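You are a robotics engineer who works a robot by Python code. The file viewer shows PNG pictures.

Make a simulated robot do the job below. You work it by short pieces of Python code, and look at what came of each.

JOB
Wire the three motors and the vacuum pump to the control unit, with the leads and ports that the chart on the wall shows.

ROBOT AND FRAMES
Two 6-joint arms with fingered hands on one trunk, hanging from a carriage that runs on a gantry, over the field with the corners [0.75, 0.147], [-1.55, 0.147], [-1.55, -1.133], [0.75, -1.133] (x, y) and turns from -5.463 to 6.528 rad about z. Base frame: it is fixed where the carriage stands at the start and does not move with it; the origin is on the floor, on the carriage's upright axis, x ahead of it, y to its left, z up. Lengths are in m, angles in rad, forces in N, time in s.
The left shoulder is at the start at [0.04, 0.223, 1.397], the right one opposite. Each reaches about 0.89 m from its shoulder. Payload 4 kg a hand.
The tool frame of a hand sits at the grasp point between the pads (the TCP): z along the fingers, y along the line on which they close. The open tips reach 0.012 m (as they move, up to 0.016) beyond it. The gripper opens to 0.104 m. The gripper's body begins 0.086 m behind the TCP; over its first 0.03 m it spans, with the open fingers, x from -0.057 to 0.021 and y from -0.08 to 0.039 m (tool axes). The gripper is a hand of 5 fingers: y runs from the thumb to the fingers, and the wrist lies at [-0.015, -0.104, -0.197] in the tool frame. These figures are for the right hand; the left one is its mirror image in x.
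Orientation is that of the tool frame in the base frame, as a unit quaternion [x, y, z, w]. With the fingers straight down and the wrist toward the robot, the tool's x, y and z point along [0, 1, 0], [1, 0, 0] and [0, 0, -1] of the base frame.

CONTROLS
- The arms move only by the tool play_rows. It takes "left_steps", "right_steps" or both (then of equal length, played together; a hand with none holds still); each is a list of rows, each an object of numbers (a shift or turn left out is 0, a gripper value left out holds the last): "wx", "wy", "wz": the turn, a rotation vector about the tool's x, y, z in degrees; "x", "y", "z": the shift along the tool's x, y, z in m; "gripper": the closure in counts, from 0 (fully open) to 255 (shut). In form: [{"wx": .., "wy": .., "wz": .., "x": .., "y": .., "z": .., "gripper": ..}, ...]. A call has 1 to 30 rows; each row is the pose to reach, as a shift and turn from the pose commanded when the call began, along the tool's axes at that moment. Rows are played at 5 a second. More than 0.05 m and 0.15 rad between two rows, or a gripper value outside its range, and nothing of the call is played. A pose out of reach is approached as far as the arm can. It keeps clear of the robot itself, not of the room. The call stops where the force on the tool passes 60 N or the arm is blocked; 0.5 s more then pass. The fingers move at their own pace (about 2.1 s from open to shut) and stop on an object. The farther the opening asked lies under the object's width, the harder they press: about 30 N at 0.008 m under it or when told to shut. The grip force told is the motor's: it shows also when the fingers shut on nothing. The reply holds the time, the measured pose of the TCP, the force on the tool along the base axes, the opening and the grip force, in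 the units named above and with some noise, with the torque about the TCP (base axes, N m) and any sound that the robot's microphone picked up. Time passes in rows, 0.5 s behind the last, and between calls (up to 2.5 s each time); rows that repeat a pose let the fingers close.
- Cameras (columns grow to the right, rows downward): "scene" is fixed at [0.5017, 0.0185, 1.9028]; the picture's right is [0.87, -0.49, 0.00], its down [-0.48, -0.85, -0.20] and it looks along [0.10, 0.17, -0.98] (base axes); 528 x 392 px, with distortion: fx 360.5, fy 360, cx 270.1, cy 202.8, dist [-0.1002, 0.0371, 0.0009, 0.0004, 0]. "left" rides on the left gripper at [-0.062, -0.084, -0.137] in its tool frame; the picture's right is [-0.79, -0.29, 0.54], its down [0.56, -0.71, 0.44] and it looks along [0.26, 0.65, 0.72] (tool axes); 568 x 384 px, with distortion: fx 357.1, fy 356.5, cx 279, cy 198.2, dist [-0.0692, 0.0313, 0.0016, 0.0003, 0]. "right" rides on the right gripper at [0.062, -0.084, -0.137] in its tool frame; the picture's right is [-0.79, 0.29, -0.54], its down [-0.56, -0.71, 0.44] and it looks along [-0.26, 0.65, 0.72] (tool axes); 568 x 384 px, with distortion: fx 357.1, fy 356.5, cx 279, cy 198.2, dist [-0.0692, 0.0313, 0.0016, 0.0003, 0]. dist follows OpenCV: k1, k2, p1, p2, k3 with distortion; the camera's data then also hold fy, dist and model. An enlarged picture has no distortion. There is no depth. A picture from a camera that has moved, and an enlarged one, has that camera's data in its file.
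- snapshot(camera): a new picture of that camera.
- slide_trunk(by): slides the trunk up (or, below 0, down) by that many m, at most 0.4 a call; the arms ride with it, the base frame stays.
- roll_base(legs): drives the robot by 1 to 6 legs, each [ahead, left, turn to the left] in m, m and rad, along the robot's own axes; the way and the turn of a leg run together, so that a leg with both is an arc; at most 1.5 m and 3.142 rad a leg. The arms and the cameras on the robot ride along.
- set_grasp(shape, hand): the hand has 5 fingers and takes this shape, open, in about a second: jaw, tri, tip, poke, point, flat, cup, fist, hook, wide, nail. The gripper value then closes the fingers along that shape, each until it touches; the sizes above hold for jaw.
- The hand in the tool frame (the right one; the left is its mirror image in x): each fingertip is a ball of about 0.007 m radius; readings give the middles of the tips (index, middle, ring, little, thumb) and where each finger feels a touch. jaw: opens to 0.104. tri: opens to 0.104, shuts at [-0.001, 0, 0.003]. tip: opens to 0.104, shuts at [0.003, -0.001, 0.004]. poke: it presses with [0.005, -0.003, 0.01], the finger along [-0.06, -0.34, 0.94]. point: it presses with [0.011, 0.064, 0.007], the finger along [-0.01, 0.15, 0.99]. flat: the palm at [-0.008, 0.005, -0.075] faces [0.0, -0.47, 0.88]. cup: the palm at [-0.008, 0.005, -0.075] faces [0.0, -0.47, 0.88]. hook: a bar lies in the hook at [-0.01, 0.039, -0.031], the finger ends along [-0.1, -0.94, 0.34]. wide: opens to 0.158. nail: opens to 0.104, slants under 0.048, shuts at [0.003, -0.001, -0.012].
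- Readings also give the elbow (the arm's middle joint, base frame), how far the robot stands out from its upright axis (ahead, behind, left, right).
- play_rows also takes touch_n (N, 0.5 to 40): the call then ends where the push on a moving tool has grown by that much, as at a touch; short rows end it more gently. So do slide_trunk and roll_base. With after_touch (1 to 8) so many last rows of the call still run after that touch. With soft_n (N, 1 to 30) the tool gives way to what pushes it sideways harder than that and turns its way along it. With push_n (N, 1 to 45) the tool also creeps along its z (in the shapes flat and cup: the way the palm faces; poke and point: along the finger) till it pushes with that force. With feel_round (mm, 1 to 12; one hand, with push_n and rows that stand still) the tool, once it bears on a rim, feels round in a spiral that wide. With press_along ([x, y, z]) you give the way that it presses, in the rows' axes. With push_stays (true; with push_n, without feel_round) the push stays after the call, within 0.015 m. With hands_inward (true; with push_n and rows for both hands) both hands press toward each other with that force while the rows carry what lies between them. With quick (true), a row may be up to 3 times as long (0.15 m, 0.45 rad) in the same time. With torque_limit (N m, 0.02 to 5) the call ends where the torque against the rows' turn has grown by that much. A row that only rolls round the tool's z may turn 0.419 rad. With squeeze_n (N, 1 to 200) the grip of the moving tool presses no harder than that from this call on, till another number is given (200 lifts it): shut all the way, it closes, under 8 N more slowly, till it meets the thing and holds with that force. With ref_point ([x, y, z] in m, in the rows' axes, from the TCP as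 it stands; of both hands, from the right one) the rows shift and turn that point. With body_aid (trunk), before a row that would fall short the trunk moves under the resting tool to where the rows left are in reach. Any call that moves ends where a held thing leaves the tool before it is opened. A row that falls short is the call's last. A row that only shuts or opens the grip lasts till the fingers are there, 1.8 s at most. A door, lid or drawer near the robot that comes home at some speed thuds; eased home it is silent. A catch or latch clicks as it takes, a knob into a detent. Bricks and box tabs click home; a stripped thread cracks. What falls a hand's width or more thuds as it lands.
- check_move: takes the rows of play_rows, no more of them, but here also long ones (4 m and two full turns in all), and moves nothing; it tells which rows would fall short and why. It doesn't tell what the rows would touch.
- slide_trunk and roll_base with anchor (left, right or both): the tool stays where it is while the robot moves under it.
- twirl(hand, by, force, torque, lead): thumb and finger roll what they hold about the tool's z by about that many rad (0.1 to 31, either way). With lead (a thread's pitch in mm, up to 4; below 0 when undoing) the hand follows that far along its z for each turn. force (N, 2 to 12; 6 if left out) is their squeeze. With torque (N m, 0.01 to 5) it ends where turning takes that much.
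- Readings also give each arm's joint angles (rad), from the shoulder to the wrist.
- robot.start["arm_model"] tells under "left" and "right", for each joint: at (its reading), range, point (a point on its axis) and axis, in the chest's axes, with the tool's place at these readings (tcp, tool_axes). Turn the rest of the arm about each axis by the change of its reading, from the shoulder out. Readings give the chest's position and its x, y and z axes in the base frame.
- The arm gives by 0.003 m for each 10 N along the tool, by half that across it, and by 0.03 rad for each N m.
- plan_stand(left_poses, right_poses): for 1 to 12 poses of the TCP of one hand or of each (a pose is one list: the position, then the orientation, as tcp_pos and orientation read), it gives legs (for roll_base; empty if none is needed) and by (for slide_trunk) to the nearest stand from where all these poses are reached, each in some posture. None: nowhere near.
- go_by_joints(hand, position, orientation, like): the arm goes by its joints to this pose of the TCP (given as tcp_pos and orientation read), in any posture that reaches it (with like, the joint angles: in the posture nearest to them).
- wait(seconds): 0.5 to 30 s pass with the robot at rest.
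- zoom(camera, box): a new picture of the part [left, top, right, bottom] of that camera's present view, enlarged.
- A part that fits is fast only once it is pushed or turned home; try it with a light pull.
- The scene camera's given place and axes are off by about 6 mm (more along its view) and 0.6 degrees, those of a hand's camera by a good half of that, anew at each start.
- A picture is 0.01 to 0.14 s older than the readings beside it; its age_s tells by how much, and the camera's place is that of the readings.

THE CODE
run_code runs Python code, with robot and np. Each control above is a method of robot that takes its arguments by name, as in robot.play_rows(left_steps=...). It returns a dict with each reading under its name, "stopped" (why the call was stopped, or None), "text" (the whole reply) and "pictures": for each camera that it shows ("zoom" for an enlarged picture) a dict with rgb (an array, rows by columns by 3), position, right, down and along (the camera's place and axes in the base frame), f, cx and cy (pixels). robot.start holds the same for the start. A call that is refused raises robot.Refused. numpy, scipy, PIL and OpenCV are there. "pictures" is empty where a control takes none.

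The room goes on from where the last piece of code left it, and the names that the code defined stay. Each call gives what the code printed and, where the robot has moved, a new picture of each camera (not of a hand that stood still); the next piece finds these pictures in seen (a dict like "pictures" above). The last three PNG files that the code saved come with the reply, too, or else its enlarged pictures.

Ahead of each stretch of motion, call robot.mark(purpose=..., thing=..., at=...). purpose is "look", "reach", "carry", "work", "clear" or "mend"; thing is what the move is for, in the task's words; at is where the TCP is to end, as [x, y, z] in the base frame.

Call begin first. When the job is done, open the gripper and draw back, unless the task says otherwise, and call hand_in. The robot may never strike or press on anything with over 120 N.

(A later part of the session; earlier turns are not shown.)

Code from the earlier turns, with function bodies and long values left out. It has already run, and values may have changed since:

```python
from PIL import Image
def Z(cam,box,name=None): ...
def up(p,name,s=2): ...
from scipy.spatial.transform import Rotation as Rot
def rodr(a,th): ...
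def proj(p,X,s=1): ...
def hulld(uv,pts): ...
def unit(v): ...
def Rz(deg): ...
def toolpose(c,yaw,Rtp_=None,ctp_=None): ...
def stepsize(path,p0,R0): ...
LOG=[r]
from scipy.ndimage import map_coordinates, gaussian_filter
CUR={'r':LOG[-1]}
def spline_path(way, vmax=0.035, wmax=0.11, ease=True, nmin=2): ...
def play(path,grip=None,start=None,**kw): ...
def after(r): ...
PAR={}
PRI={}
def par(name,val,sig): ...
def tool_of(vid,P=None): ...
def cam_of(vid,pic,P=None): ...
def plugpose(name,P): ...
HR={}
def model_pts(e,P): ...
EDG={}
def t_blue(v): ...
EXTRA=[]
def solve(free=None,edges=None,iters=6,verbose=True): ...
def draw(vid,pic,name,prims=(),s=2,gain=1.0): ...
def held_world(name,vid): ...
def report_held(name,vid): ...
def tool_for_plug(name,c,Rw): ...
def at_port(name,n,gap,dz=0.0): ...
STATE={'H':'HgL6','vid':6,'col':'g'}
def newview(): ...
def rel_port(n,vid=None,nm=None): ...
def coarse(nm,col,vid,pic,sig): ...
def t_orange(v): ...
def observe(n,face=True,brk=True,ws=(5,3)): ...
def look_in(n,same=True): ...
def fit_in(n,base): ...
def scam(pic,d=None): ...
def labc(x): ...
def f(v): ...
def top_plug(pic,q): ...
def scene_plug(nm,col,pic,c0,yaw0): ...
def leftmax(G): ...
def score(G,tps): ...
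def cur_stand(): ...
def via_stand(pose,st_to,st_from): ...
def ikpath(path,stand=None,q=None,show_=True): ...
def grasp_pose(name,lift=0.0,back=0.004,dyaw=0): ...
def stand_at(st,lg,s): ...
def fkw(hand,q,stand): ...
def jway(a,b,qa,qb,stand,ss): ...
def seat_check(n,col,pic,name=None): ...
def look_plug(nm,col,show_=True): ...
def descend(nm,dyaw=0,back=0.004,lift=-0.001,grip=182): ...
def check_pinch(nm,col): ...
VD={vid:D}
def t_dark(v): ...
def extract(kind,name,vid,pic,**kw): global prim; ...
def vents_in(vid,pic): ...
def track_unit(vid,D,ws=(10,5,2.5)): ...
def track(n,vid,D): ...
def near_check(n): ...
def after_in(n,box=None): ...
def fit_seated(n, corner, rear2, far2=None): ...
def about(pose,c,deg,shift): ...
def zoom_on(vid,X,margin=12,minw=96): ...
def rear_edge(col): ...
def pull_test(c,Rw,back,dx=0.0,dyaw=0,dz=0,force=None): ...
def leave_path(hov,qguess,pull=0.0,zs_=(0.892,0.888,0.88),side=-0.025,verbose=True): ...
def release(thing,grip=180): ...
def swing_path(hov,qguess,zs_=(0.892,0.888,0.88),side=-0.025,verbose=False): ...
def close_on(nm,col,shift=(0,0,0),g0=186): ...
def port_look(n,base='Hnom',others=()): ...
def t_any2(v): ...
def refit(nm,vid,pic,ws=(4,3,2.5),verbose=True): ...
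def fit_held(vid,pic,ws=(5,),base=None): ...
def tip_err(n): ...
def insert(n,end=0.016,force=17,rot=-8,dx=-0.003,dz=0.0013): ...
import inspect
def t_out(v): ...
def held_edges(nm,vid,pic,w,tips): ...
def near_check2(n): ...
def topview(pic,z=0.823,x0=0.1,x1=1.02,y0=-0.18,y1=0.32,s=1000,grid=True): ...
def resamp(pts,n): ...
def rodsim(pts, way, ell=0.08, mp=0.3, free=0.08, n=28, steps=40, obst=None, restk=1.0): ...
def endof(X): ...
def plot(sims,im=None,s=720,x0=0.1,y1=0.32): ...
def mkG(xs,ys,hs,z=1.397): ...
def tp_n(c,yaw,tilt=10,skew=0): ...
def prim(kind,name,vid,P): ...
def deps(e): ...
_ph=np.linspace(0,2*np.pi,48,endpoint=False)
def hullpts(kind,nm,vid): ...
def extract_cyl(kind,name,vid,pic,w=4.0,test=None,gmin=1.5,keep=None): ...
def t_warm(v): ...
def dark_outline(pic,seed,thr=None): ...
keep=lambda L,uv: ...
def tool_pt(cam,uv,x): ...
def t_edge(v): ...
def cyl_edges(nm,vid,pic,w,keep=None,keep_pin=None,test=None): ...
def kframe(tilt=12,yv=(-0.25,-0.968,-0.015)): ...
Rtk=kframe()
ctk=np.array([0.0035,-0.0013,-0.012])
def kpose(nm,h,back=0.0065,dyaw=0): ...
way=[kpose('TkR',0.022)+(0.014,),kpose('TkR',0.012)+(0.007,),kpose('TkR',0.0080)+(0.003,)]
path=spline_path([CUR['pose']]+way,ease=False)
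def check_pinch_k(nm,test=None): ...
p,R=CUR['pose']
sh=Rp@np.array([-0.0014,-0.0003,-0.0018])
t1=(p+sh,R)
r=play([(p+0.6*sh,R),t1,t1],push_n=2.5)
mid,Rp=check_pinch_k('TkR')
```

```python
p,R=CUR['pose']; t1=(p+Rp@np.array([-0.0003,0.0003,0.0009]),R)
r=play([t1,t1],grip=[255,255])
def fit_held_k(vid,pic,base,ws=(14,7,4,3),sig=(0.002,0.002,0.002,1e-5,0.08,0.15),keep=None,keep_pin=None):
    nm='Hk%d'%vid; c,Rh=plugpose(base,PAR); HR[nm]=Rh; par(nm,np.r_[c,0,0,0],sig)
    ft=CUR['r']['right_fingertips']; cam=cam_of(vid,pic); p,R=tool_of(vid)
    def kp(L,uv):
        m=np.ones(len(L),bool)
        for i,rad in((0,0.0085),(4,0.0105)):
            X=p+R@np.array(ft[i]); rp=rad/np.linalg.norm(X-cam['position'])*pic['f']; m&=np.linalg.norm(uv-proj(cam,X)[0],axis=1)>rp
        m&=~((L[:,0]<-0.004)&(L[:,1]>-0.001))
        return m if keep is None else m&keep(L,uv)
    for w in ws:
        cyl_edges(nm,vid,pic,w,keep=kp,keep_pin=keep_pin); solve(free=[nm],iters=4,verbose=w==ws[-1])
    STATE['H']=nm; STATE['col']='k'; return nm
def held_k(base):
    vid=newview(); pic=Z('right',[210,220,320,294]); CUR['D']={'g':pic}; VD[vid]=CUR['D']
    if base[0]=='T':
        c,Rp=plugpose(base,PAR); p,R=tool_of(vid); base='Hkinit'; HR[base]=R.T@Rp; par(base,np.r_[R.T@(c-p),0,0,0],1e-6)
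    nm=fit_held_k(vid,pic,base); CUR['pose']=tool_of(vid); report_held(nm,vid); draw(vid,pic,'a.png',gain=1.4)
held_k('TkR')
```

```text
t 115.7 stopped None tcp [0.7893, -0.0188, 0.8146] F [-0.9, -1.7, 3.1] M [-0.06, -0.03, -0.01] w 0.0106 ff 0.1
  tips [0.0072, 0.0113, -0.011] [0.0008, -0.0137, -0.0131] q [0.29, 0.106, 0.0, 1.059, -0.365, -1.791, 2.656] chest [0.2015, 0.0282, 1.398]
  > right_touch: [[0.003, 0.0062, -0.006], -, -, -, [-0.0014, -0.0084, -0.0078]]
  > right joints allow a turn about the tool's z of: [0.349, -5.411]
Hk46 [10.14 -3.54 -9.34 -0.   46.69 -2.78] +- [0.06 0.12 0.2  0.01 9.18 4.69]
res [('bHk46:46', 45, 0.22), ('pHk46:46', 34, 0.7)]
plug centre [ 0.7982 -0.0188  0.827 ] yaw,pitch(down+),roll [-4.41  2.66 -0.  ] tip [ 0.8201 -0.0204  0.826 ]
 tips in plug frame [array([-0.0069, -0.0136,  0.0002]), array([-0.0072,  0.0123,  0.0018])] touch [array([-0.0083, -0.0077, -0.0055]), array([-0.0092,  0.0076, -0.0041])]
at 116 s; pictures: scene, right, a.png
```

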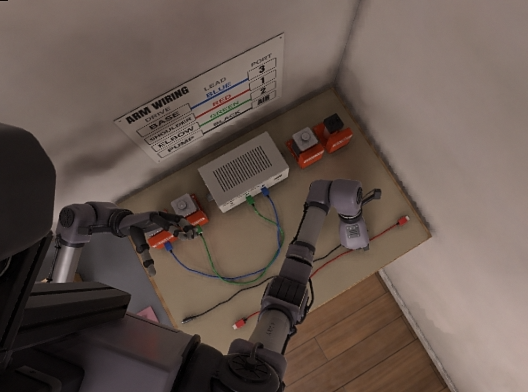

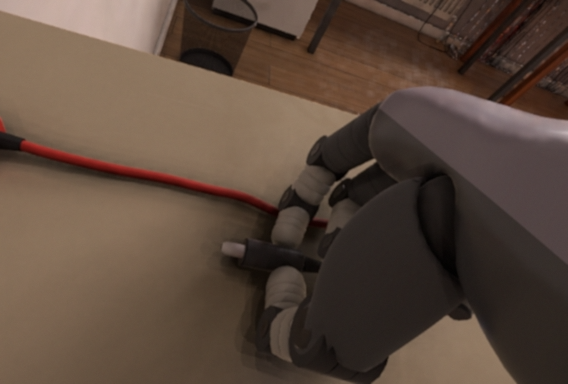

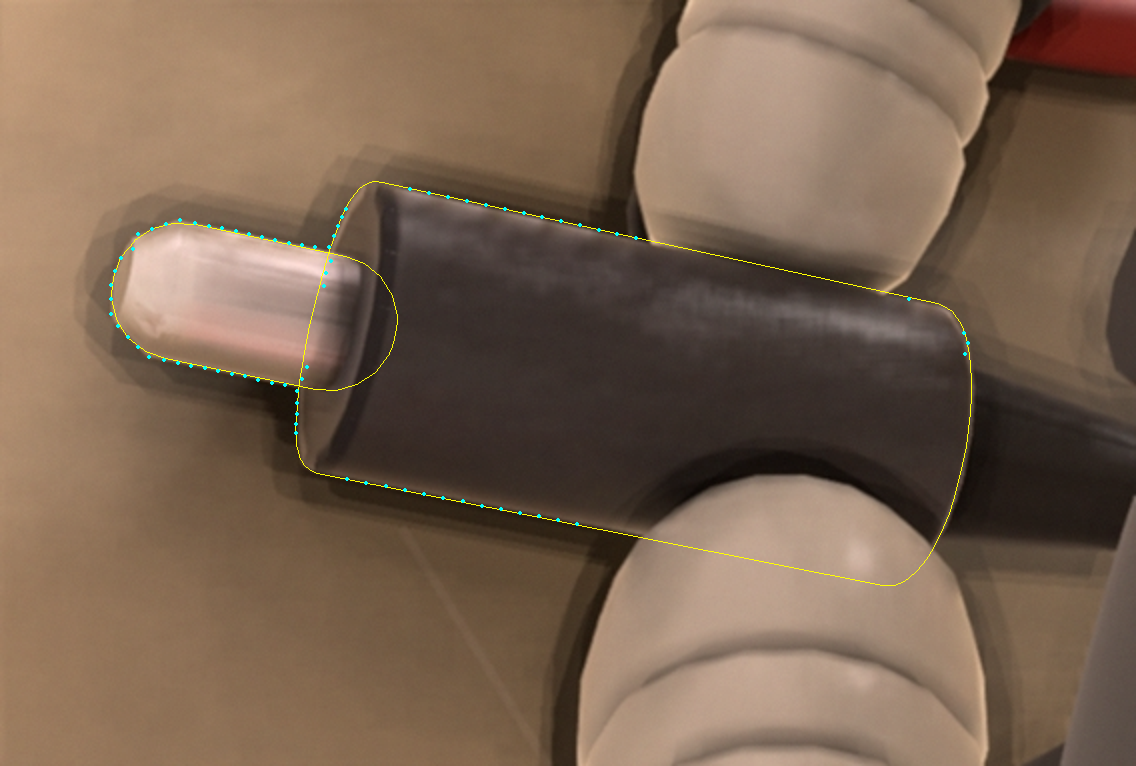

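```python
pic=Z('right',[210,220,320,294]); VD[46]['g2']=pic
nm=fit_held_k(46,pic,'Hkinit'); report_held(nm,46); draw(46,pic,'a.png',gain=1.4)
up(Z('right',[200,120,400,384]),'b.png')
```

```text
Hk46 [10.14 -3.53 -9.32 -0.   47.43 -3.03] +- [0.04 0.09 0.14 0.01 6.57 3.34]
res [('bHk46:46', 45, 0.22), ('pHk46:46', 34, 0.71), ('bHk46:46', 45, 0.21), ('pHk46:46', 34, 0.7)]
plug centre [ 0.7982 -0.0188  0.827 ] yaw,pitch(down+),roll [-4.42  2.7  -0.  ] tip [ 0.8201 -0.0205  0.826 ]
 tips in plug frame [array([-0.0069, -0.0136,  0.0002]), array([-0.0072,  0.0123,  0.0018])] touch [array([-0.0083, -0.0077, -0.0054]), array([-0.0092,  0.0076, -0.0041])]
at 116 s; pictures: a.png, b.png
```

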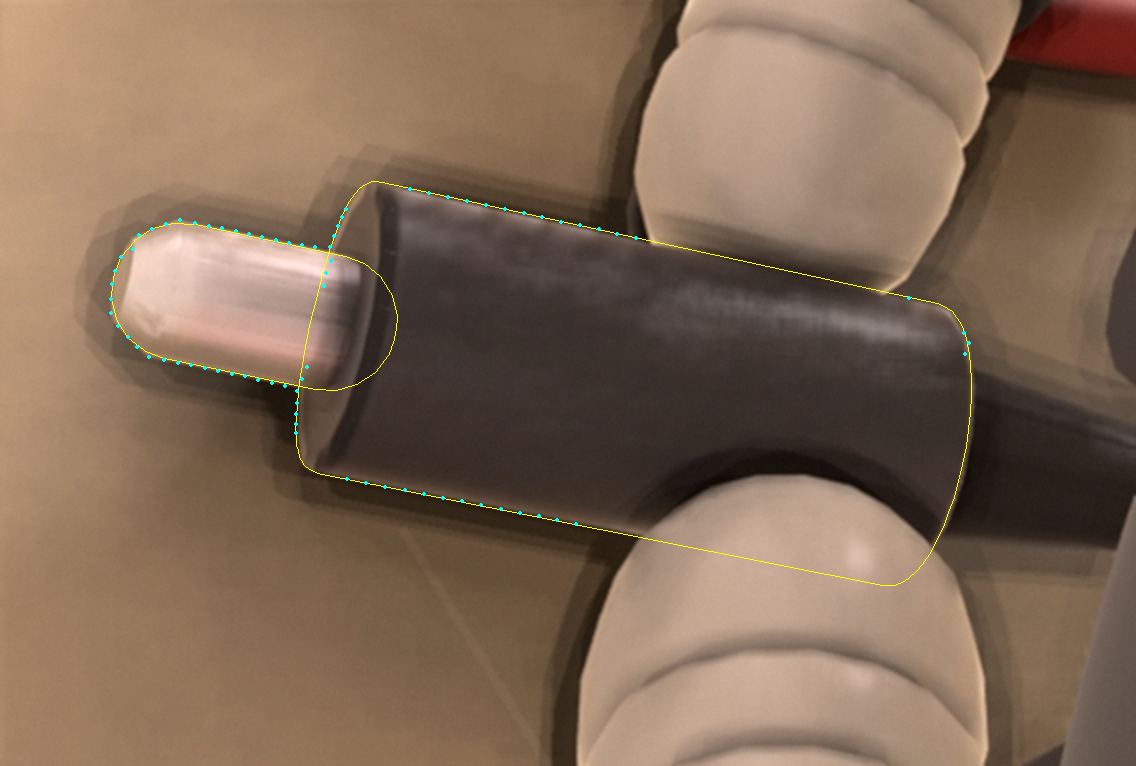

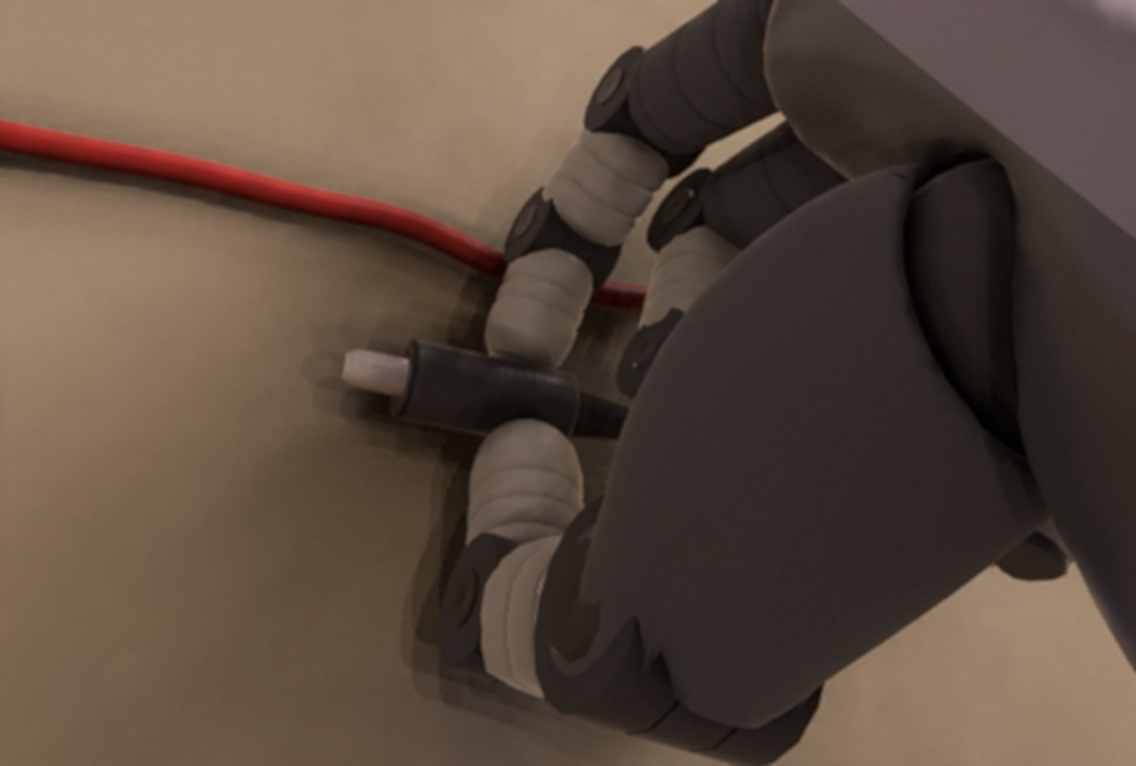

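```python
r=robot.wait(seconds=0.5); after(r)
for k in [k for k,e in EDG.items() if e['name']=='Hk46']: del EDG[k]
held_k('Hkinit')
```

```text
t 116.3 stopped None tcp [0.7892, -0.0191, 0.8141] F [-0.5, -3.0, 2.6] M [-0.08, 0.0, -0.01] w 0.0061 ff 19.9
  tips [0.007, 0.0086, -0.0124] [-0.0013, -0.0102, -0.014] q [0.29, 0.106, 0.0, 1.058, -0.365, -1.789, 2.656] chest [0.2014, 0.0282, 1.398]
  > right_mean force: [-0.22, -2.11, 2.83]
  > right_touch: [[0.0046, 0.0034, -0.0119], -, -, -, [0.0008, -0.0067, -0.0119]]
Hk47 [ 10.58  -6.22 -11.09  -0.    34.01  -4.4 ] +- [ 0.08  0.12  0.19  0.01 13.44  7.55]
res [('bHk47:47', 41, 1.04), ('pHk47:47', 13, 1.42)]
plug centre [ 0.799  -0.0156  0.8287] yaw,pitch(down+),roll [-4.56  1.98 -0.1 ] tip [ 0.8209 -0.0174  0.8279]
 tips in plug frame [array([-0.0074, -0.0134, -0.0002]), array([-0.0109,  0.0069,  0.0002])] touch [array([-0.0082, -0.0078, -0.001 ]), array([-0.0093,  0.0029, -0.0015])]
at 116 s; pictures: scene, a.png
```

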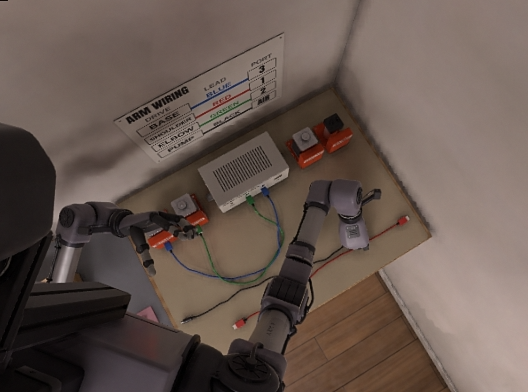

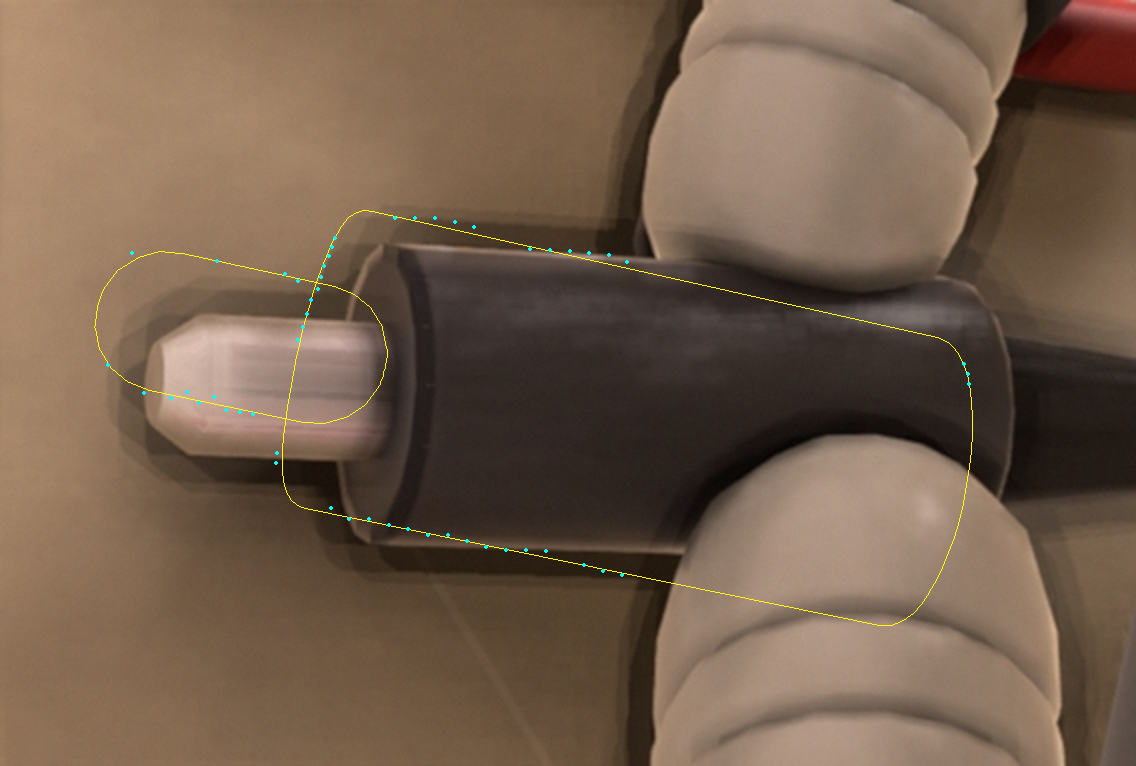

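```python
def coarse_k(nm,vid,pic,ry=16,rx=0.004,rl=0.003):
    cam=cam_of(vid,pic); p,R=tool_of(vid); c0,Rh=plugpose(nm,PAR)
    l=np.log(gaussian_filter(pic['rgb'].astype(float).mean(-1),1.5)+4); gy,gx=np.gradient(l)
    eye=Rh.T@(R.T@(cam['position']-p)-c0); f0=np.arctan2(eye[2],eye[1]); pts=[];nrm=[];wt=[]
    for f,xs in((f0-1.53,None),(f0+1.53,None)):
        rd=np.array([0,np.cos(f),np.sin(f)])
        for x in np.linspace(0.002,0.012,12): pts.append(rd*0.006+[x,0,0]); nrm.append(rd); wt.append(1)
        for x in np.linspace(0.0155,0.02,5): pts.append(rd*0.00275+[x,0,0]); nrm.append(rd); wt.append(-0.7)
    for f in f0+np.array([-1.1,-0.9,-0.7,0.7,0.9,1.1]): pts.append(np.array([0.013,0.006*np.cos(f),0.006*np.sin(f)])); nrm.append(np.eye(3)[0]); wt.append(1)
    for y in(-0.001,0,0.001): pts.append(np.array([0.022,y,0])); nrm.append(np.eye(3)[0]); wt.append(-1)
    pts=np.array(pts);nrm=np.array(nrm);wt=np.array(wt); best=(-9,)
    for a in np.arange(-ry,ry+.1,1.0):
        Ra=Rh@Rz(a); Q_=((pts-[0.007,0,0])@Ra.T+c0+Rh@[0.007,0,0])@R.T+p; n0=proj(cam,Q_+1e-4*nrm@(R@Ra).T)-proj(cam,Q_); n0/=np.linalg.norm(n0,axis=1)[:,None]
        sh=np.array([(dx,dy,0) for dx in np.arange(-rl,rl+1e-5,0.0003) for dy in np.arange(-rx,rx+1e-5,0.0002)])@Rh.T
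        uv=proj(cam,(Q_[None]+(sh@R.T)[:,None]).reshape(-1,3)); g=(map_coordinates(gx,uv.T[::-1],order=1).reshape(len(sh),-1)*n0[:,0]+map_coordinates(gy,uv.T[::-1],order=1).reshape(len(sh),-1)*n0[:,1])
        sc=(np.clip(g*np.sign(wt),-0.02,0.08)*np.abs(wt)).sum(1); i=sc.argmax()
        if sc[i]>best[0]: best=(sc[i],c0+Rh@[0.007,0,0]+sh[i]-Ra@[0.007,0,0],Ra,a)
    HR[nm]=best[2]; par(nm,np.r_[best[1],0,0,0],PRI[nm][1]); print('coarse',round(best[0],2),best[3],((best[1]-c0)*1000).round(1))
def fit_held_k(vid,pic,base,ws=(6,4,3),sig=(0.0015,0.0015,0.0015,1e-5,0.05,0.15),keep=None,keep_pin=None,co=True):
    nm='Hk%d'%vid; c,Rh=plugpose(base,PAR); HR[nm]=Rh; par(nm,np.r_[c,0,0,0],sig)
    for k in [k for k,e in EDG.items() if e['name']==nm]: del EDG[k]
    if co: coarse_k(nm,vid,pic)
    ft=CUR['r']['right_fingertips']; cam=cam_of(vid,pic); p,R=tool_of(vid)
    def kp(L,uv):
        m=np.ones(len(L),bool)
        for i,rad in((0,0.0085),(4,0.0105)):
            X=p+R@np.array(ft[i]); rp=rad/np.linalg.norm(X-cam['position'])*pic['f']; m&=np.linalg.norm(uv-proj(cam,X)[0],axis=1)>rp
        m&=~((L[:,0]<-0.002)&(L[:,1]>-0.001))
        m&=hulld(proj(cam,hullpts('pin',nm,vid)),uv)>3
        return m if keep is None else m&keep(L,uv)
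    kpin=lambda L,uv:((L[:,0]<0.0035)|(L[:,0]>0.0056))&(True if keep_pin is None else keep_pin(L,uv))
    for w in ws:
        cyl_edges(nm,vid,pic,w,keep=kp,keep_pin=kpin); solve(free=[nm],iters=4,verbose=w==ws[-1])
    STATE['H']=nm; STATE['col']='k'; return nm
pic=VD[47]['g']; nm=fit_held_k(47,pic,'Hkinit'); report_held(nm,47); draw(47,pic,'a.png',gain=1.4)
```

```text
coarse 1.76 12.0 [-1.5  1.7 -0.4]
Hk47 [  8.95  -4.53 -11.29  -0.    14.17 -32.14] +- [0.06 0.11 0.2  0.01 7.5  3.53]
res [('bHk47:47', 37, 0.16), ('pHk47:47', 24, 0.37)]
plug centre [ 0.7969 -0.0167  0.8285] yaw,pitch(down+),roll [ 5.85  0.86 -0.1 ] tip [ 0.8188 -0.0145  0.8281]
 tips in plug frame [array([-0.0075, -0.011 ,  0.0001]), array([-0.0072,  0.0096,  0.0007])] touch [array([-0.0073, -0.0053, -0.0007]), array([-0.0064,  0.0054, -0.0011])]
at 116 s; pictures: a.png
```

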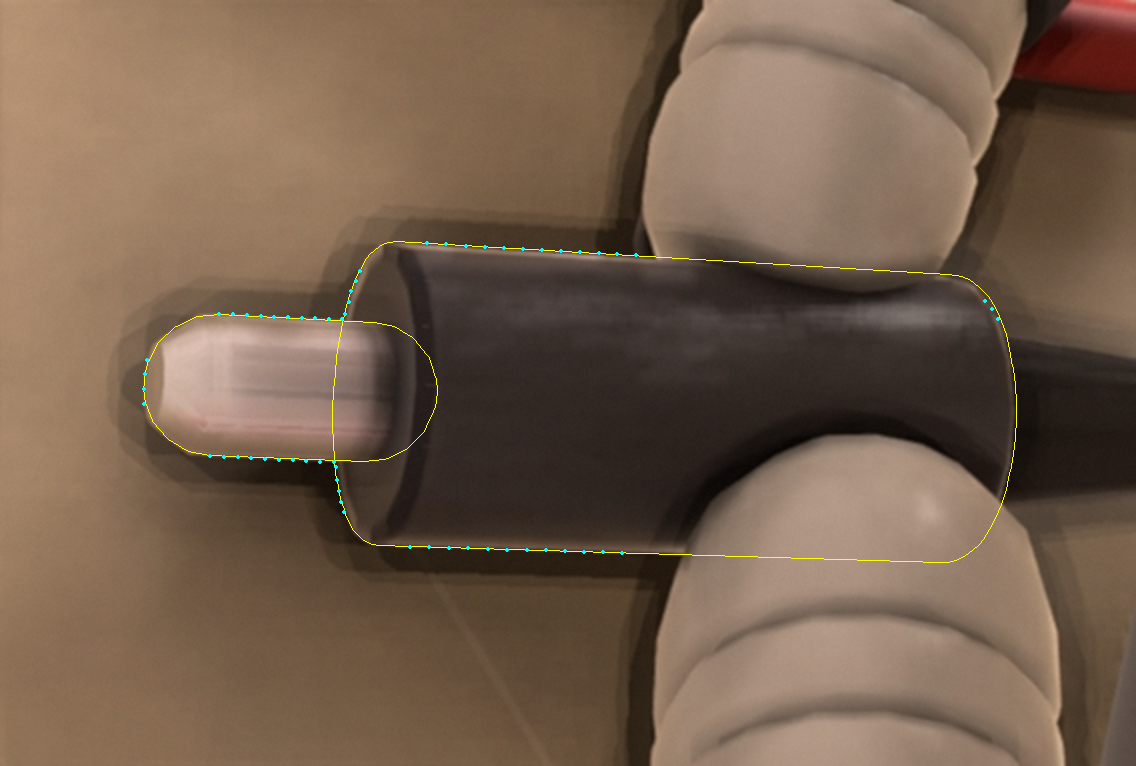

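```python
CUR['pose']=tool_of(47); c,Rw=held_world('Hk47',47); p,R=CUR['pose']
tgt=at_port('Hk47','PU',0.06)
way=[(p+[0.001,0,0.016],R,0.008),tool_for_plug('Hk47',[0.835,0.015,0.862],Rz(28))+(0.03,),tool_for_plug('Hk47',[0.872,0.085,0.866],Rz(62))+(0.035,),tgt+(0.03,)]
path=spline_path([(p,R)]+way,wmax=0.12); print(len(path),stepsize(path,p,R)); ikpath(path); print(np.array([a for a,b in path]).round(3).T)
ikpath([tgt,at_port('Hk47','PU',-0.012)])
robot.mark(purpose="carry",thing="black lead's right plug to the PUMP port",at=at_port('Hk47','PU',0.002)[0].round(3).tolist())
r=play(path)
```

```text
17 (np.float64(0.0185), 0.1181)
ik: min margin 0.17 min sv 0.102 max err 0.0001 end q [ 0.38  0.03  0.    1.02 -0.52 -1.03  1.43]
[[ 0.79   0.79   0.79   0.796  0.808  0.823  0.833  0.843  0.852  0.86   0.866  0.871  0.874  0.877  0.88   0.881  0.882]
 [-0.018 -0.018 -0.018 -0.015 -0.007  0.005  0.015  0.027  0.04   0.054  0.068  0.083  0.099  0.115  0.13   0.145  0.158]
 [ 0.821  0.826  0.832  0.837  0.843  0.848  0.849  0.851  0.852  0.852  0.853  0.853  0.852  0.851  0.85   0.849  0.848]]
ik: min margin 0.35 min sv 0.073 max err 0.0000 end q [ 0.57 -0.05  0.    0.71 -0.66 -0.96  1.57]
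t 120.4 stopped None tcp [0.8806, 0.1592, 0.8466] F [0.0, -1.2, 0.1] M [0.03, 0.01, 0.0] w 0.0049 ff 9.1
  tips [0.0069, 0.0071, -0.0114] [-0.0007, -0.0112, -0.0131] q [0.387, 0.033, 0.0, 1.014, -0.524, -1.023, 1.435] chest [0.2012, 0.0284, 1.398]
  > right_touch: [[0.0055, 0.0029, -0.0116], -, -, -, [0.0003, -0.0073, -0.0125]]
  > right joints allow a turn about the tool's z of: [0.873, -2.269]
at 121 s; pictures: scene, right
```

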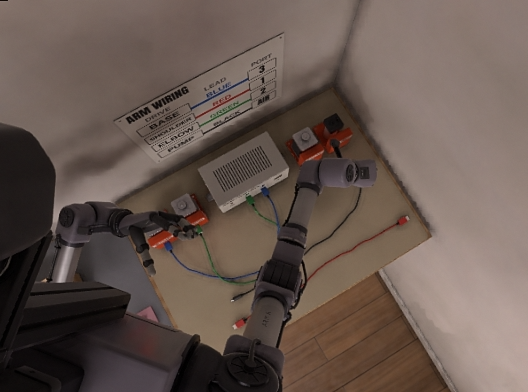

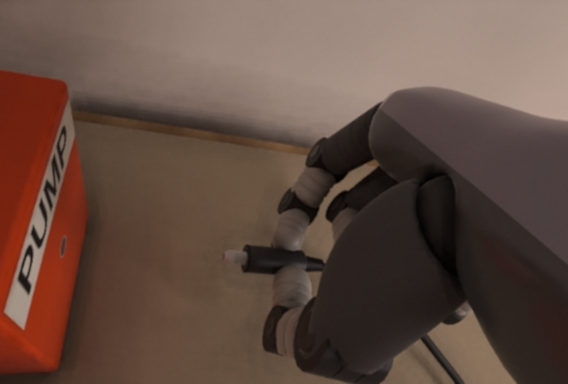

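```python
vid=newview(); D={}; CUR['D']=D; VD[vid]=D; n='PU'
D['g']=Z('right',[210,220,320,294]); nm=fit_held_k(vid,D['g'],'Hk47'); draw(vid,D['g'],'a.png',gain=1.4)
D['b']=zoom_on(vid,hullpts('brk',n,vid),margin=5); D['p']=zoom_on(vid,hullpts('frame',n,vid))
for w in (9,4,2.5):
    extract('brk',n,vid,D['b'],w=w,test=t_orange,gmin=3); extract('label',n,vid,D['b'],w=w,test=t_blue)
    solve(free=['v%d'%vid],iters=4,verbose=w==2.5)
draw(vid,D['b'],'b.png',[('frame',n)]); draw(vid,D['p'],'c.png',[('frame',n)])
CUR['pose']=tool_of(vid); report_held(nm,vid); rel_port(n); print(PAR['xPU'],PRI['xPU'],PAR['xAIR'],PRI['xAIR'],vid)
```

```text
coarse 1.45 -5.0 [-0.  -1.5  0.1]
Hk48 [  7.94  -3.3   -7.88   0.   -49.09  62.78] +- [0.07 0.13 0.2  0.01 8.02 4.18]
res [('bHk48:48', 33, 0.22), ('pHk48:48', 21, 0.35)]
Traceback (most recent call last):
  File "code128", line 5, in <module>
    extract('brk',n,vid,D['b'],w=w,test=t_orange,gmin=3); extract('label',n,vid,D['b'],w=w,test=t_blue)
    ~~~~~~~^^^^^^^^^^^^^^^^^^^^^^^^^^^^^^^^^^^^^^^^^^^^^
  File "code60", line 26, in extract
    return _extract0(kind,name,vid,pic,**kw)
  File "code30", line 70, in extract
    g=test(v)
  File "code43", line 21, in t_orange
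    return g*((sh(m,-12)>0.85)&(sh(m,12)<0.7))
               ~~^^^^^^^
TypeError: 'numpy.ndarray' object is not callable
at 121 s; pictures: a.png
```

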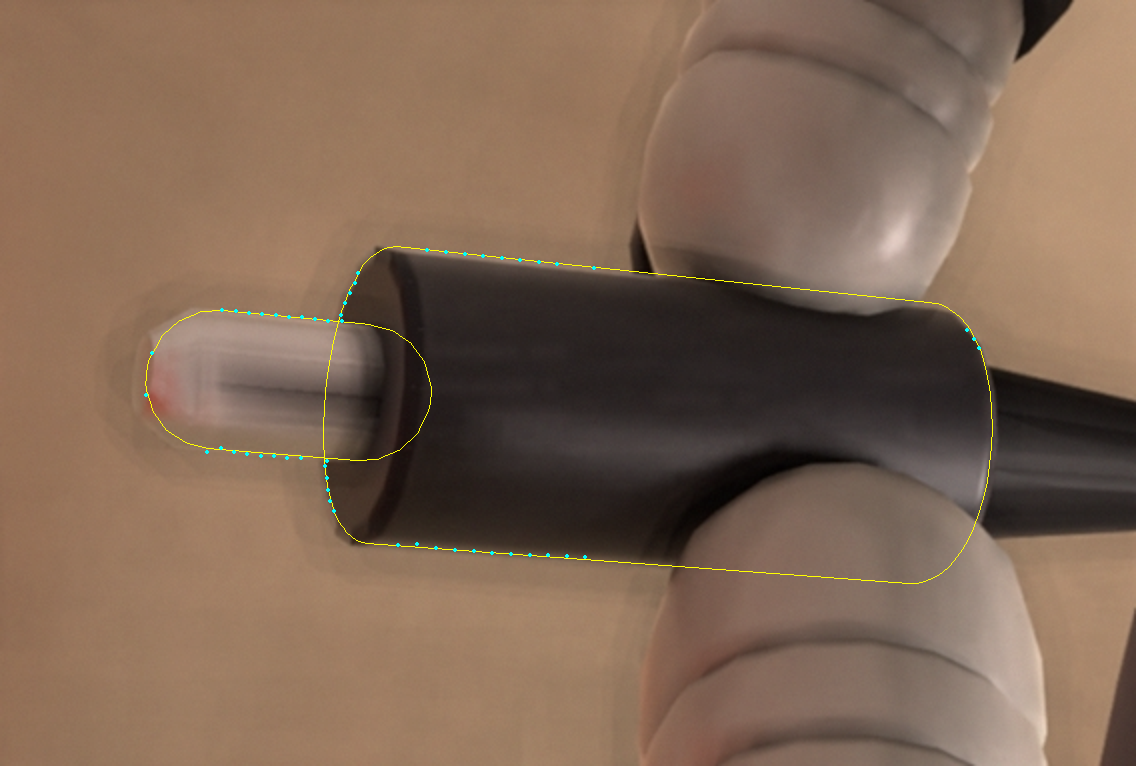

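```python
def sh(m,k): return m[:,np.clip(np.arange(m.shape[1])+k,0,m.shape[1]-1)]
import re,types
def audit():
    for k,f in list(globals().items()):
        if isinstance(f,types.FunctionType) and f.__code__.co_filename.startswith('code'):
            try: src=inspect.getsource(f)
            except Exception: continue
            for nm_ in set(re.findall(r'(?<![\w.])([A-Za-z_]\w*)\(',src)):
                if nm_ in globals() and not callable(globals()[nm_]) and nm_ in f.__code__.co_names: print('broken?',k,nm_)
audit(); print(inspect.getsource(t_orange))
_prim3=prim; _deps2=deps; _hull1=hullpts
par('rimp',[0.013,0.0054],[0.0003,0.0004])
def prim(kind,name,vid,P):
    if kind=='rim':
        c,R,d,r_=_prim3('bar',name,vid,P); x,rr=P['rimp']; return c+R[:,0]*x,R,np.array([0,2*rr,2*rr]),0.
    return _prim3(kind,name,vid,P)
def deps(e):
    if e['kind']=='rim': return {e['name'],'v%s'%e['vid'],'mount','rimp','Zt'}
    return _deps2(e)
def hullpts(kind,nm,vid):
    if kind in('rim','rhole'):
        c,R,d,r_=prim(kind,nm,vid,PAR); return c+(np.c_[0*_ph,np.cos(_ph),np.sin(_ph)]*d/2)@R.T
    return _hull1(kind,nm,vid)
def search_edges(e,Ts,R,cam,w,test,gmin):
    pic=e['pic']; X=model_pts(e,PAR); uv=proj(cam,X); tt=proj(cam,X+1e-4*np.array(Ts)@R.T)-uv; tt/=np.linalg.norm(tt,axis=1)[:,None]
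    nr=np.c_[tt[:,1],-tt[:,0]]; nr*=np.sign(((proj(cam,X+1e-4*e['s']@R.T)-uv)*nr).sum(1))[:,None]
    img=gaussian_filter(pic['rgb'].astype(float),(0.7,0.7,0)); o=np.arange(-w-3,w+3.01,0.2); Pp=uv[:,None]+o[None,:,None]*nr[:,None]
    v=np.mean([np.stack([map_coordinates(img[...,k],[Pp[...,1]+j*tt[:,1:2],Pp[...,0]+j*tt[:,0:1]],order=1,mode='nearest') for k in range(3)],-1) for j in(-2,-1,0,1,2)],0)
    v=gaussian_filter(v,(0,2,0)); g=test(v); g[:,np.abs(o)>w]=0; k=g.argmax(1); gm=g.max(1); pt=uv+o[k][:,None]*nr; Hh,Ww=pic['rgb'].shape[:2]
    m=(gm>gmin)&(np.abs(o[k])<w-0.1)&(pt[:,0]>3)&(pt[:,0]<Ww-4)&(pt[:,1]>3)&(pt[:,1]<Hh-4)
    e.update(c=e['c'][m],s=e['s'][m],pt=pt[m],n=nr[m]); EDG[(e['kind'],e['name'],e['vid'],id(pic))]=e; return e
def extract_rim(name,vid,pic,w):
    cam=cam_of(vid,pic); c,R,d,r_=prim('rim',name,vid,PAR); eye=R.T@(cam['position']-c); f=np.arctan2(eye[2],eye[1])+np.linspace(-1.0,1.0,24)
    rd=np.c_[0*f,np.cos(f),np.sin(f)]; e=dict(kind='rim',name=name,vid=vid,pic=pic,c=rd,s=-rd)
    return search_edges(e,np.cross([1,0,0],rd),R,cam,w,lambda v:np.gradient(np.log(v[...,0]+4),axis=1)*500,0.8)
# calibrate on the two views with the plug on the table
for v_ in(44,45):
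    par('Tk%d'%v_,PAR['TkR'],[0.002,0.002,0.04,1e-5,0.002,0.0003]); PRI['Tk%d'%v_][0][3:]=0
    PAR['Tk%d'%v_][3:]=0
PAR['Tk44'][:2]-=[0.0007,0.0002]
for w in (8,4,3):
    for v_ in(44,45):
        nm_='Tk%d'%v_; cyl_edges(nm_,v_,VD[v_]['g'],w,keep=lambda L,uv:~((L[:,0]>0.0125)&(np.abs(L[:,1:]@unit(np.array([0.75,-0.66])))<0.003)),keep_pin=lambda L,uv:(L[:,0]<0.0035)|(L[:,0]>0.0056)); extract_rim(nm_,v_,VD[v_]['g'],w)
    solve(free=['Tk44','Tk45']+(['rimp','barrel','pin'] if w<8 else []),edges=[e for e in EDG.values() if e['name'] in('Tk44','Tk45')],iters=5,verbose=w==3)
draw(44,VD[44]['g'],'a.png',gain=1.5); draw(45,VD[45]['g'],'b.png',gain=1.5)
```

```text
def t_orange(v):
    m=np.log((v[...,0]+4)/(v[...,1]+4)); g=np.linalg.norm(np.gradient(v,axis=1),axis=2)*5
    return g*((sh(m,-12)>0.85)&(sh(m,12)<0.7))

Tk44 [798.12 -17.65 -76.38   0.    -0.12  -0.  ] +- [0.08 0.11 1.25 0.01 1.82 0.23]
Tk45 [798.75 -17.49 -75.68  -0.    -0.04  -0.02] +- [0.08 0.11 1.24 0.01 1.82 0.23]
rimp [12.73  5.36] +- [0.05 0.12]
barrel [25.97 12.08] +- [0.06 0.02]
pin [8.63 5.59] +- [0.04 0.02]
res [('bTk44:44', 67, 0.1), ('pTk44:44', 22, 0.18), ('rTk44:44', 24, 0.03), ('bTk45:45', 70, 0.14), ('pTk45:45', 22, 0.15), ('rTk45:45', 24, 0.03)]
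at 121 s; pictures: a.png, b.png
```

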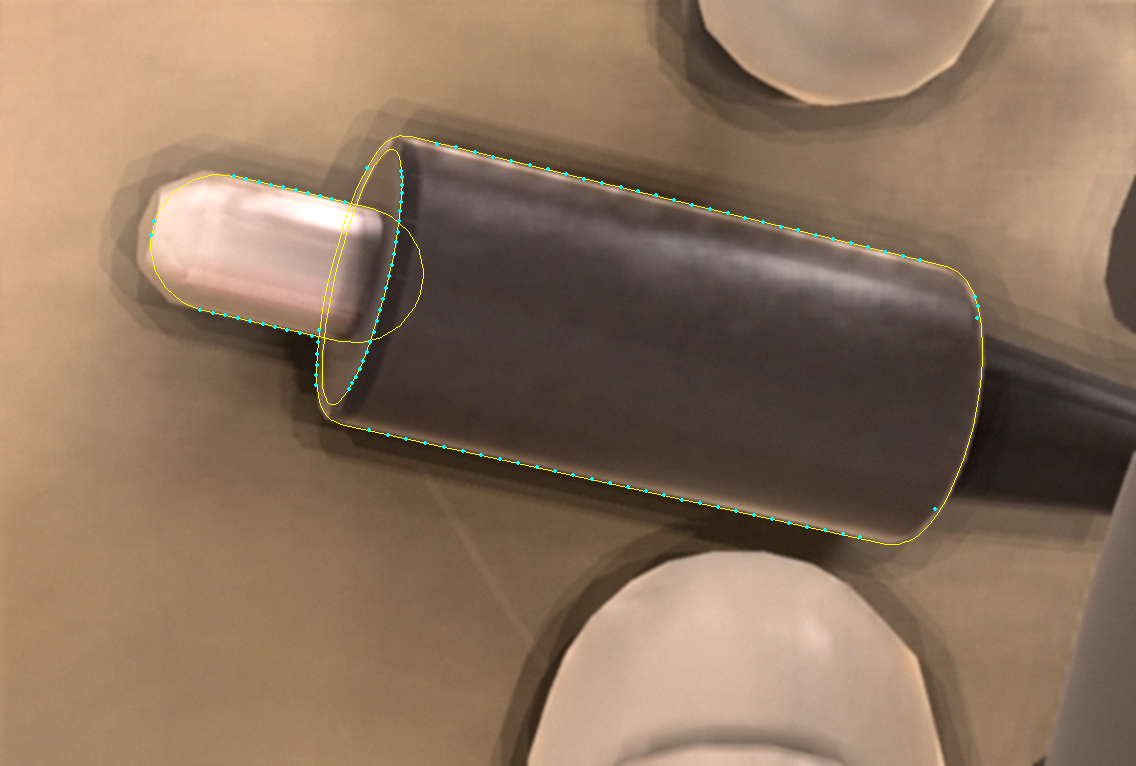

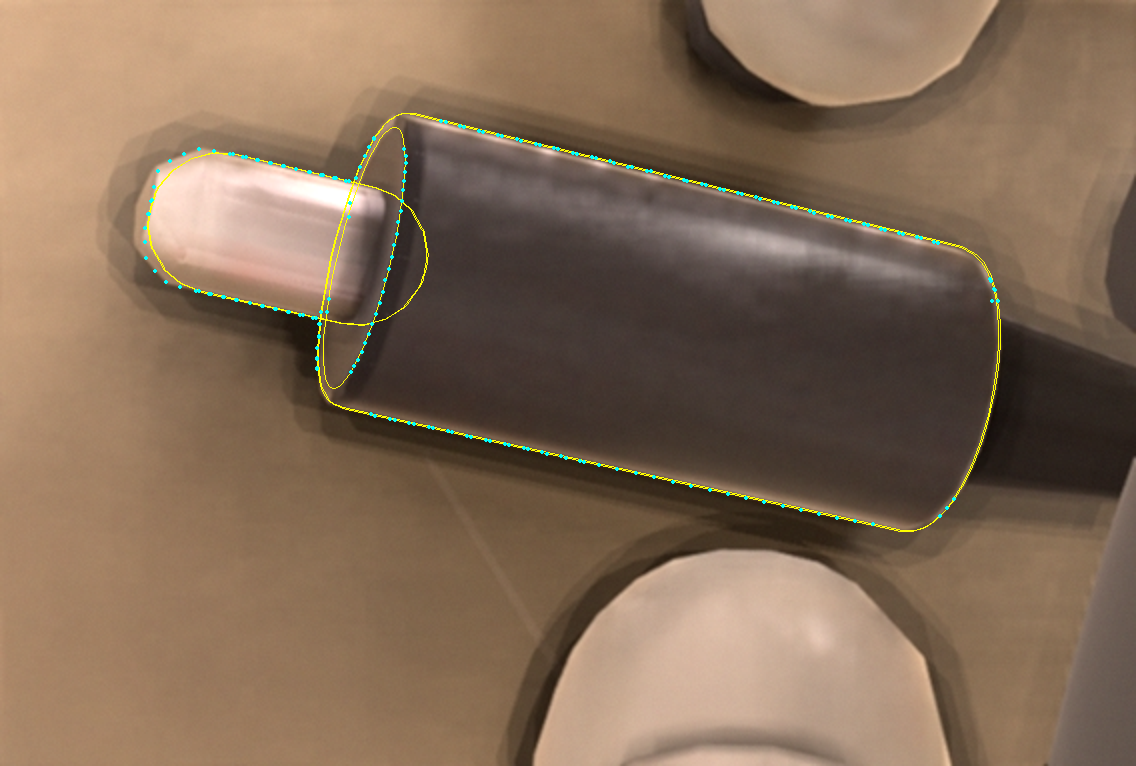

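```python
PAR['pin'][0]=0.009
for k in [k for k,e in EDG.items() if e['name'] in('Tk44','Tk45','TkR')]: del EDG[k]
def fit_held_k(vid,pic,base,ws=(6,4,3),sig=(0.0015,0.0015,0.0015,1e-5,0.05,0.15),keep=None,keep_pin=None,co=True,r=None,test=None,rim=True,pin=True):
    nm='Hk%d'%vid; c,Rh=plugpose(base,PAR); HR[nm]=Rh; par(nm,np.r_[c,0,0,0],sig); r=r or CUR['r']
    for k in [k for k,e in EDG.items() if e['name']==nm]: del EDG[k]
    if co: coarse_k(nm,vid,pic)
    ft=np.array(r['right_fingertips']); cam=cam_of(vid,pic); p,R=tool_of(vid); tc=np.array([t for t in r['right_touch'] if t]); m_=(tc.mean(0)+ft[[0,4]].mean(0))/2
    def kp(L,uv):
        m=np.ones(len(L),bool)
        for i,rad in((0,0.0085),(4,0.0105)):
            X=p+R@ft[i]; rp=rad/np.linalg.norm(X-cam['position'])*pic['f']; m&=np.linalg.norm(uv-proj(cam,X)[0],axis=1)>rp
        m&=~((L[:,0]<-0.002)&(L[:,1]>-0.001))
        m&=hulld(proj(cam,hullpts('pin',nm,vid)),uv)>3
        return m if keep is None else m&keep(L,uv)
    kpin=lambda L,uv:(L[:,0]<0.0035)&(True if keep_pin is None else keep_pin(L,uv))&pin
    def con(P):
        c,Rh=plugpose(nm,P); return ((Rh.T@(m_-c))[1:]-[-0.0003,0.0])/0.0005
    EXTRA.append((con,[nm]))
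    try:
        for w in ws:
            cyl_edges(nm,vid,pic,w,keep=kp,keep_pin=kpin,test=test)
            if rim: extract_rim(nm,vid,pic,w)
            solve(free=[nm],iters=4,verbose=w==ws[-1])
    finally: EXTRA.pop()
    STATE['H']=nm; STATE['col']='k'; return nm
nm=fit_held_k(47,VD[47]['g'],'Hk47',r=LOG[-2],co=False); print(Rot.from_matrix(held_world(nm,47)[1]).as_euler('ZYX',degrees=True),held_world(nm,47)[0])
vid=48; D=VD[48]; n='PU'
nm=fit_held_k(48,D['g'],'Hk47'); draw(vid,D['g'],'a.png',gain=2.2)
for w in (9,4,2.5):
    extract('brk',n,vid,D['b'],w=w,test=t_orange,gmin=3); extract('label',n,vid,D['b'],w=w,test=t_blue)
    solve(free=['v%d'%vid],iters=4,verbose=w==2.5)
draw(vid,D['b'],'b.png',[('frame',n)]); draw(vid,D['p'],'c.png',[('frame',n)])
CUR['pose']=tool_of(vid); report_held(nm,vid); rel_port(n); print(PAR['xPU'],PRI['xPU'],PAR['xAIR'],PRI['xAIR'],vid)
```

```text
Hk47 [  8.7   -4.1  -10.58  -0.   -12.16   5.9 ] +- [0.06 0.1  0.17 0.01 2.55 1.63]
res [('bHk47:47', 36, 0.2), ('pHk47:47', 20, 0.19), ('rHk47:47', 24, 0.18)]
[ 6.1938  0.1631 -0.0947] [ 0.7966 -0.0171  0.8277]
coarse 1.6 -4.0 [ 0.1 -1.2  0.1]
Hk48 [ 8.4  -4.4  -9.55 -0.    3.13 16.14] +- [0.09 0.18 0.29 0.01 2.54 2.21]
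res [('bHk48:48', 24, 0.28), ('pHk48:48', 20, 0.23), ('rHk48:48', 24, 0.24)]
v48 [ 0.1   0.65  0.28 -1.11 -0.25  0.36] +- [0.08 0.06 0.13 0.83 0.82 0.8 ]
res [('bHk48:48', 24, 0.28), ('pHk48:48', 20, 0.23), ('rHk48:48', 24, 0.24), ('bPU:48', 84, 0.4), ('lPU:48', 89, 0.28)]
plug centre [0.88   0.167  0.8585] yaw,pitch(down+),roll [87.28 -0.63  0.01] tip [0.881  0.1889 0.8587]
 tips in plug frame [array([-0.0061, -0.01  ,  0.0011]), array([-0.0064,  0.0099,  0.0018])] touch [array([-0.0058, -0.0056,  0.0011]), array([-0.0068,  0.0059,  0.0013])]
tip - port (mm) [  0.25 -58.17  -2.05] yaw 87.3 pitch(down+) -0.6 roll 0.0
[0.8808] (array([0.8808]), array([0.002])) [0.6591] (array([0.6589]), array([0.002])) 48
at 121 s; pictures: a.png, b.png, c.png
```

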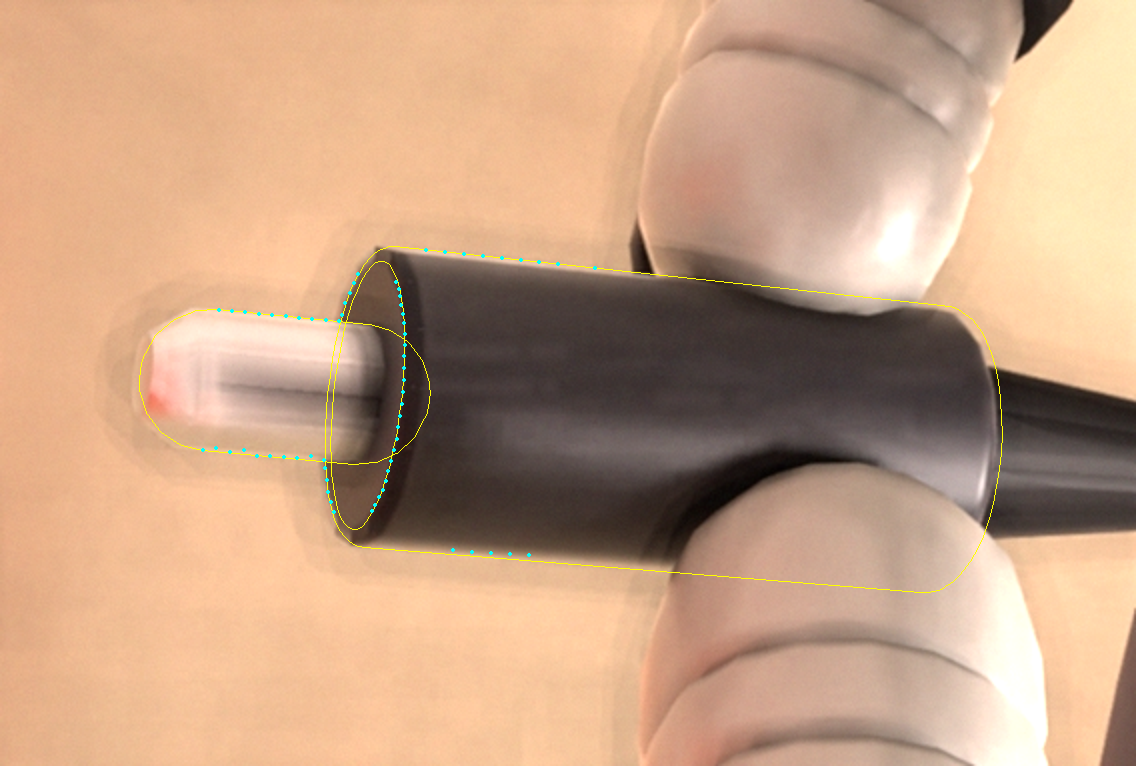

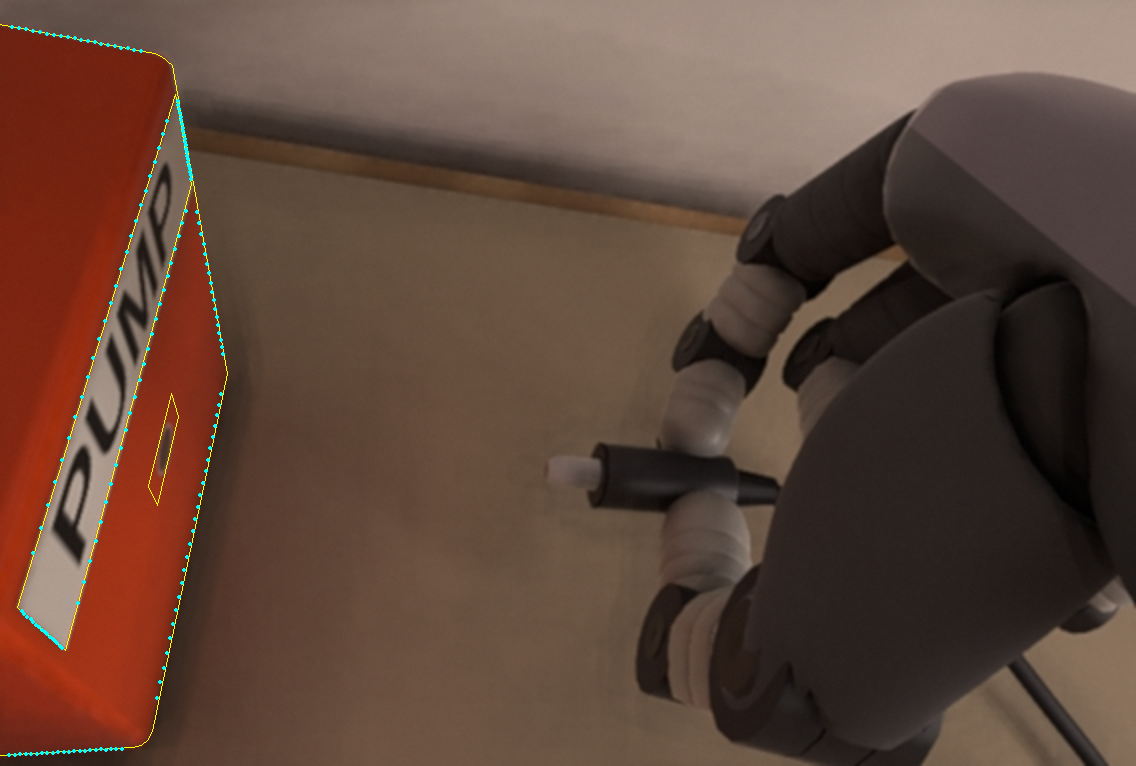

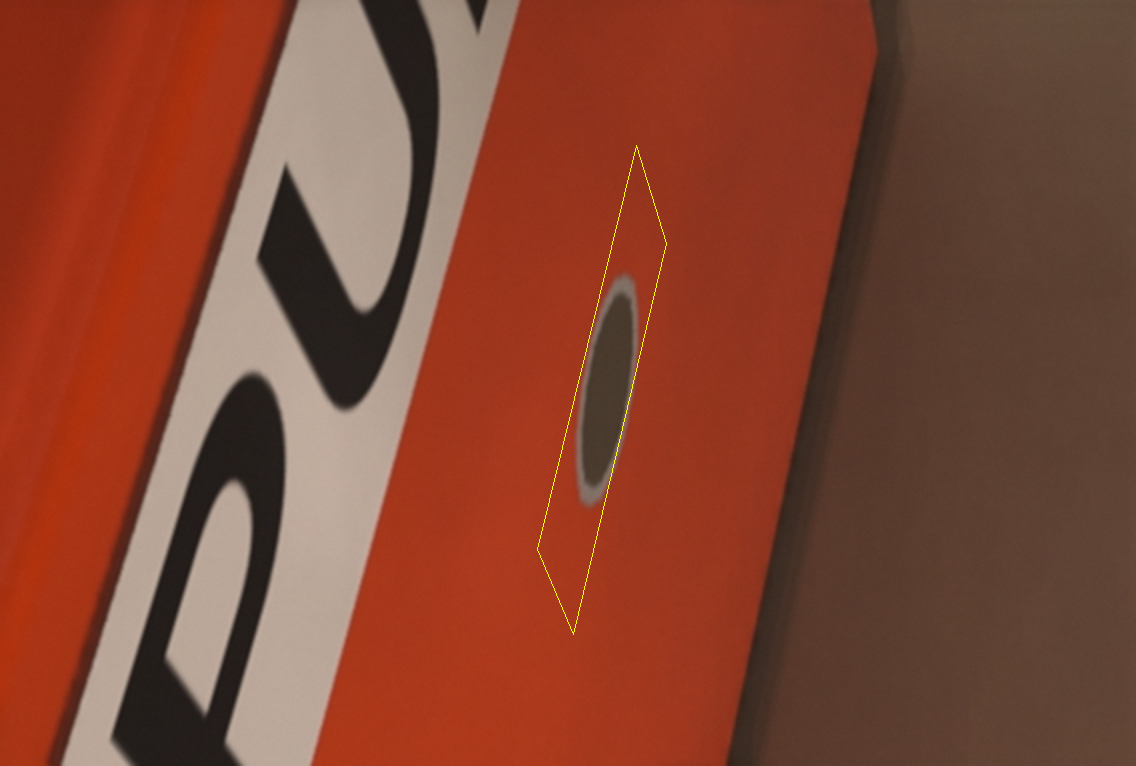

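```python
def enh(pic,box,s=4,g=0.55,gain=1.6):
    x0,y0,x1,y1=box; a=np.clip(255*(pic['rgb'][y0:y1,x0:x1]/255.*gain)**g,0,255).astype(np.uint8)
    return np.array(Image.fromarray(a).resize(((x1-x0)*s,(y1-y0)*s),Image.BICUBIC))
Image.fromarray(np.vstack([enh(VD[v_]['g'],(55,105,535,305),3) for v_ in(47,48)])).save('a.png')
```

```text
at 121 s; pictures: a.png
```

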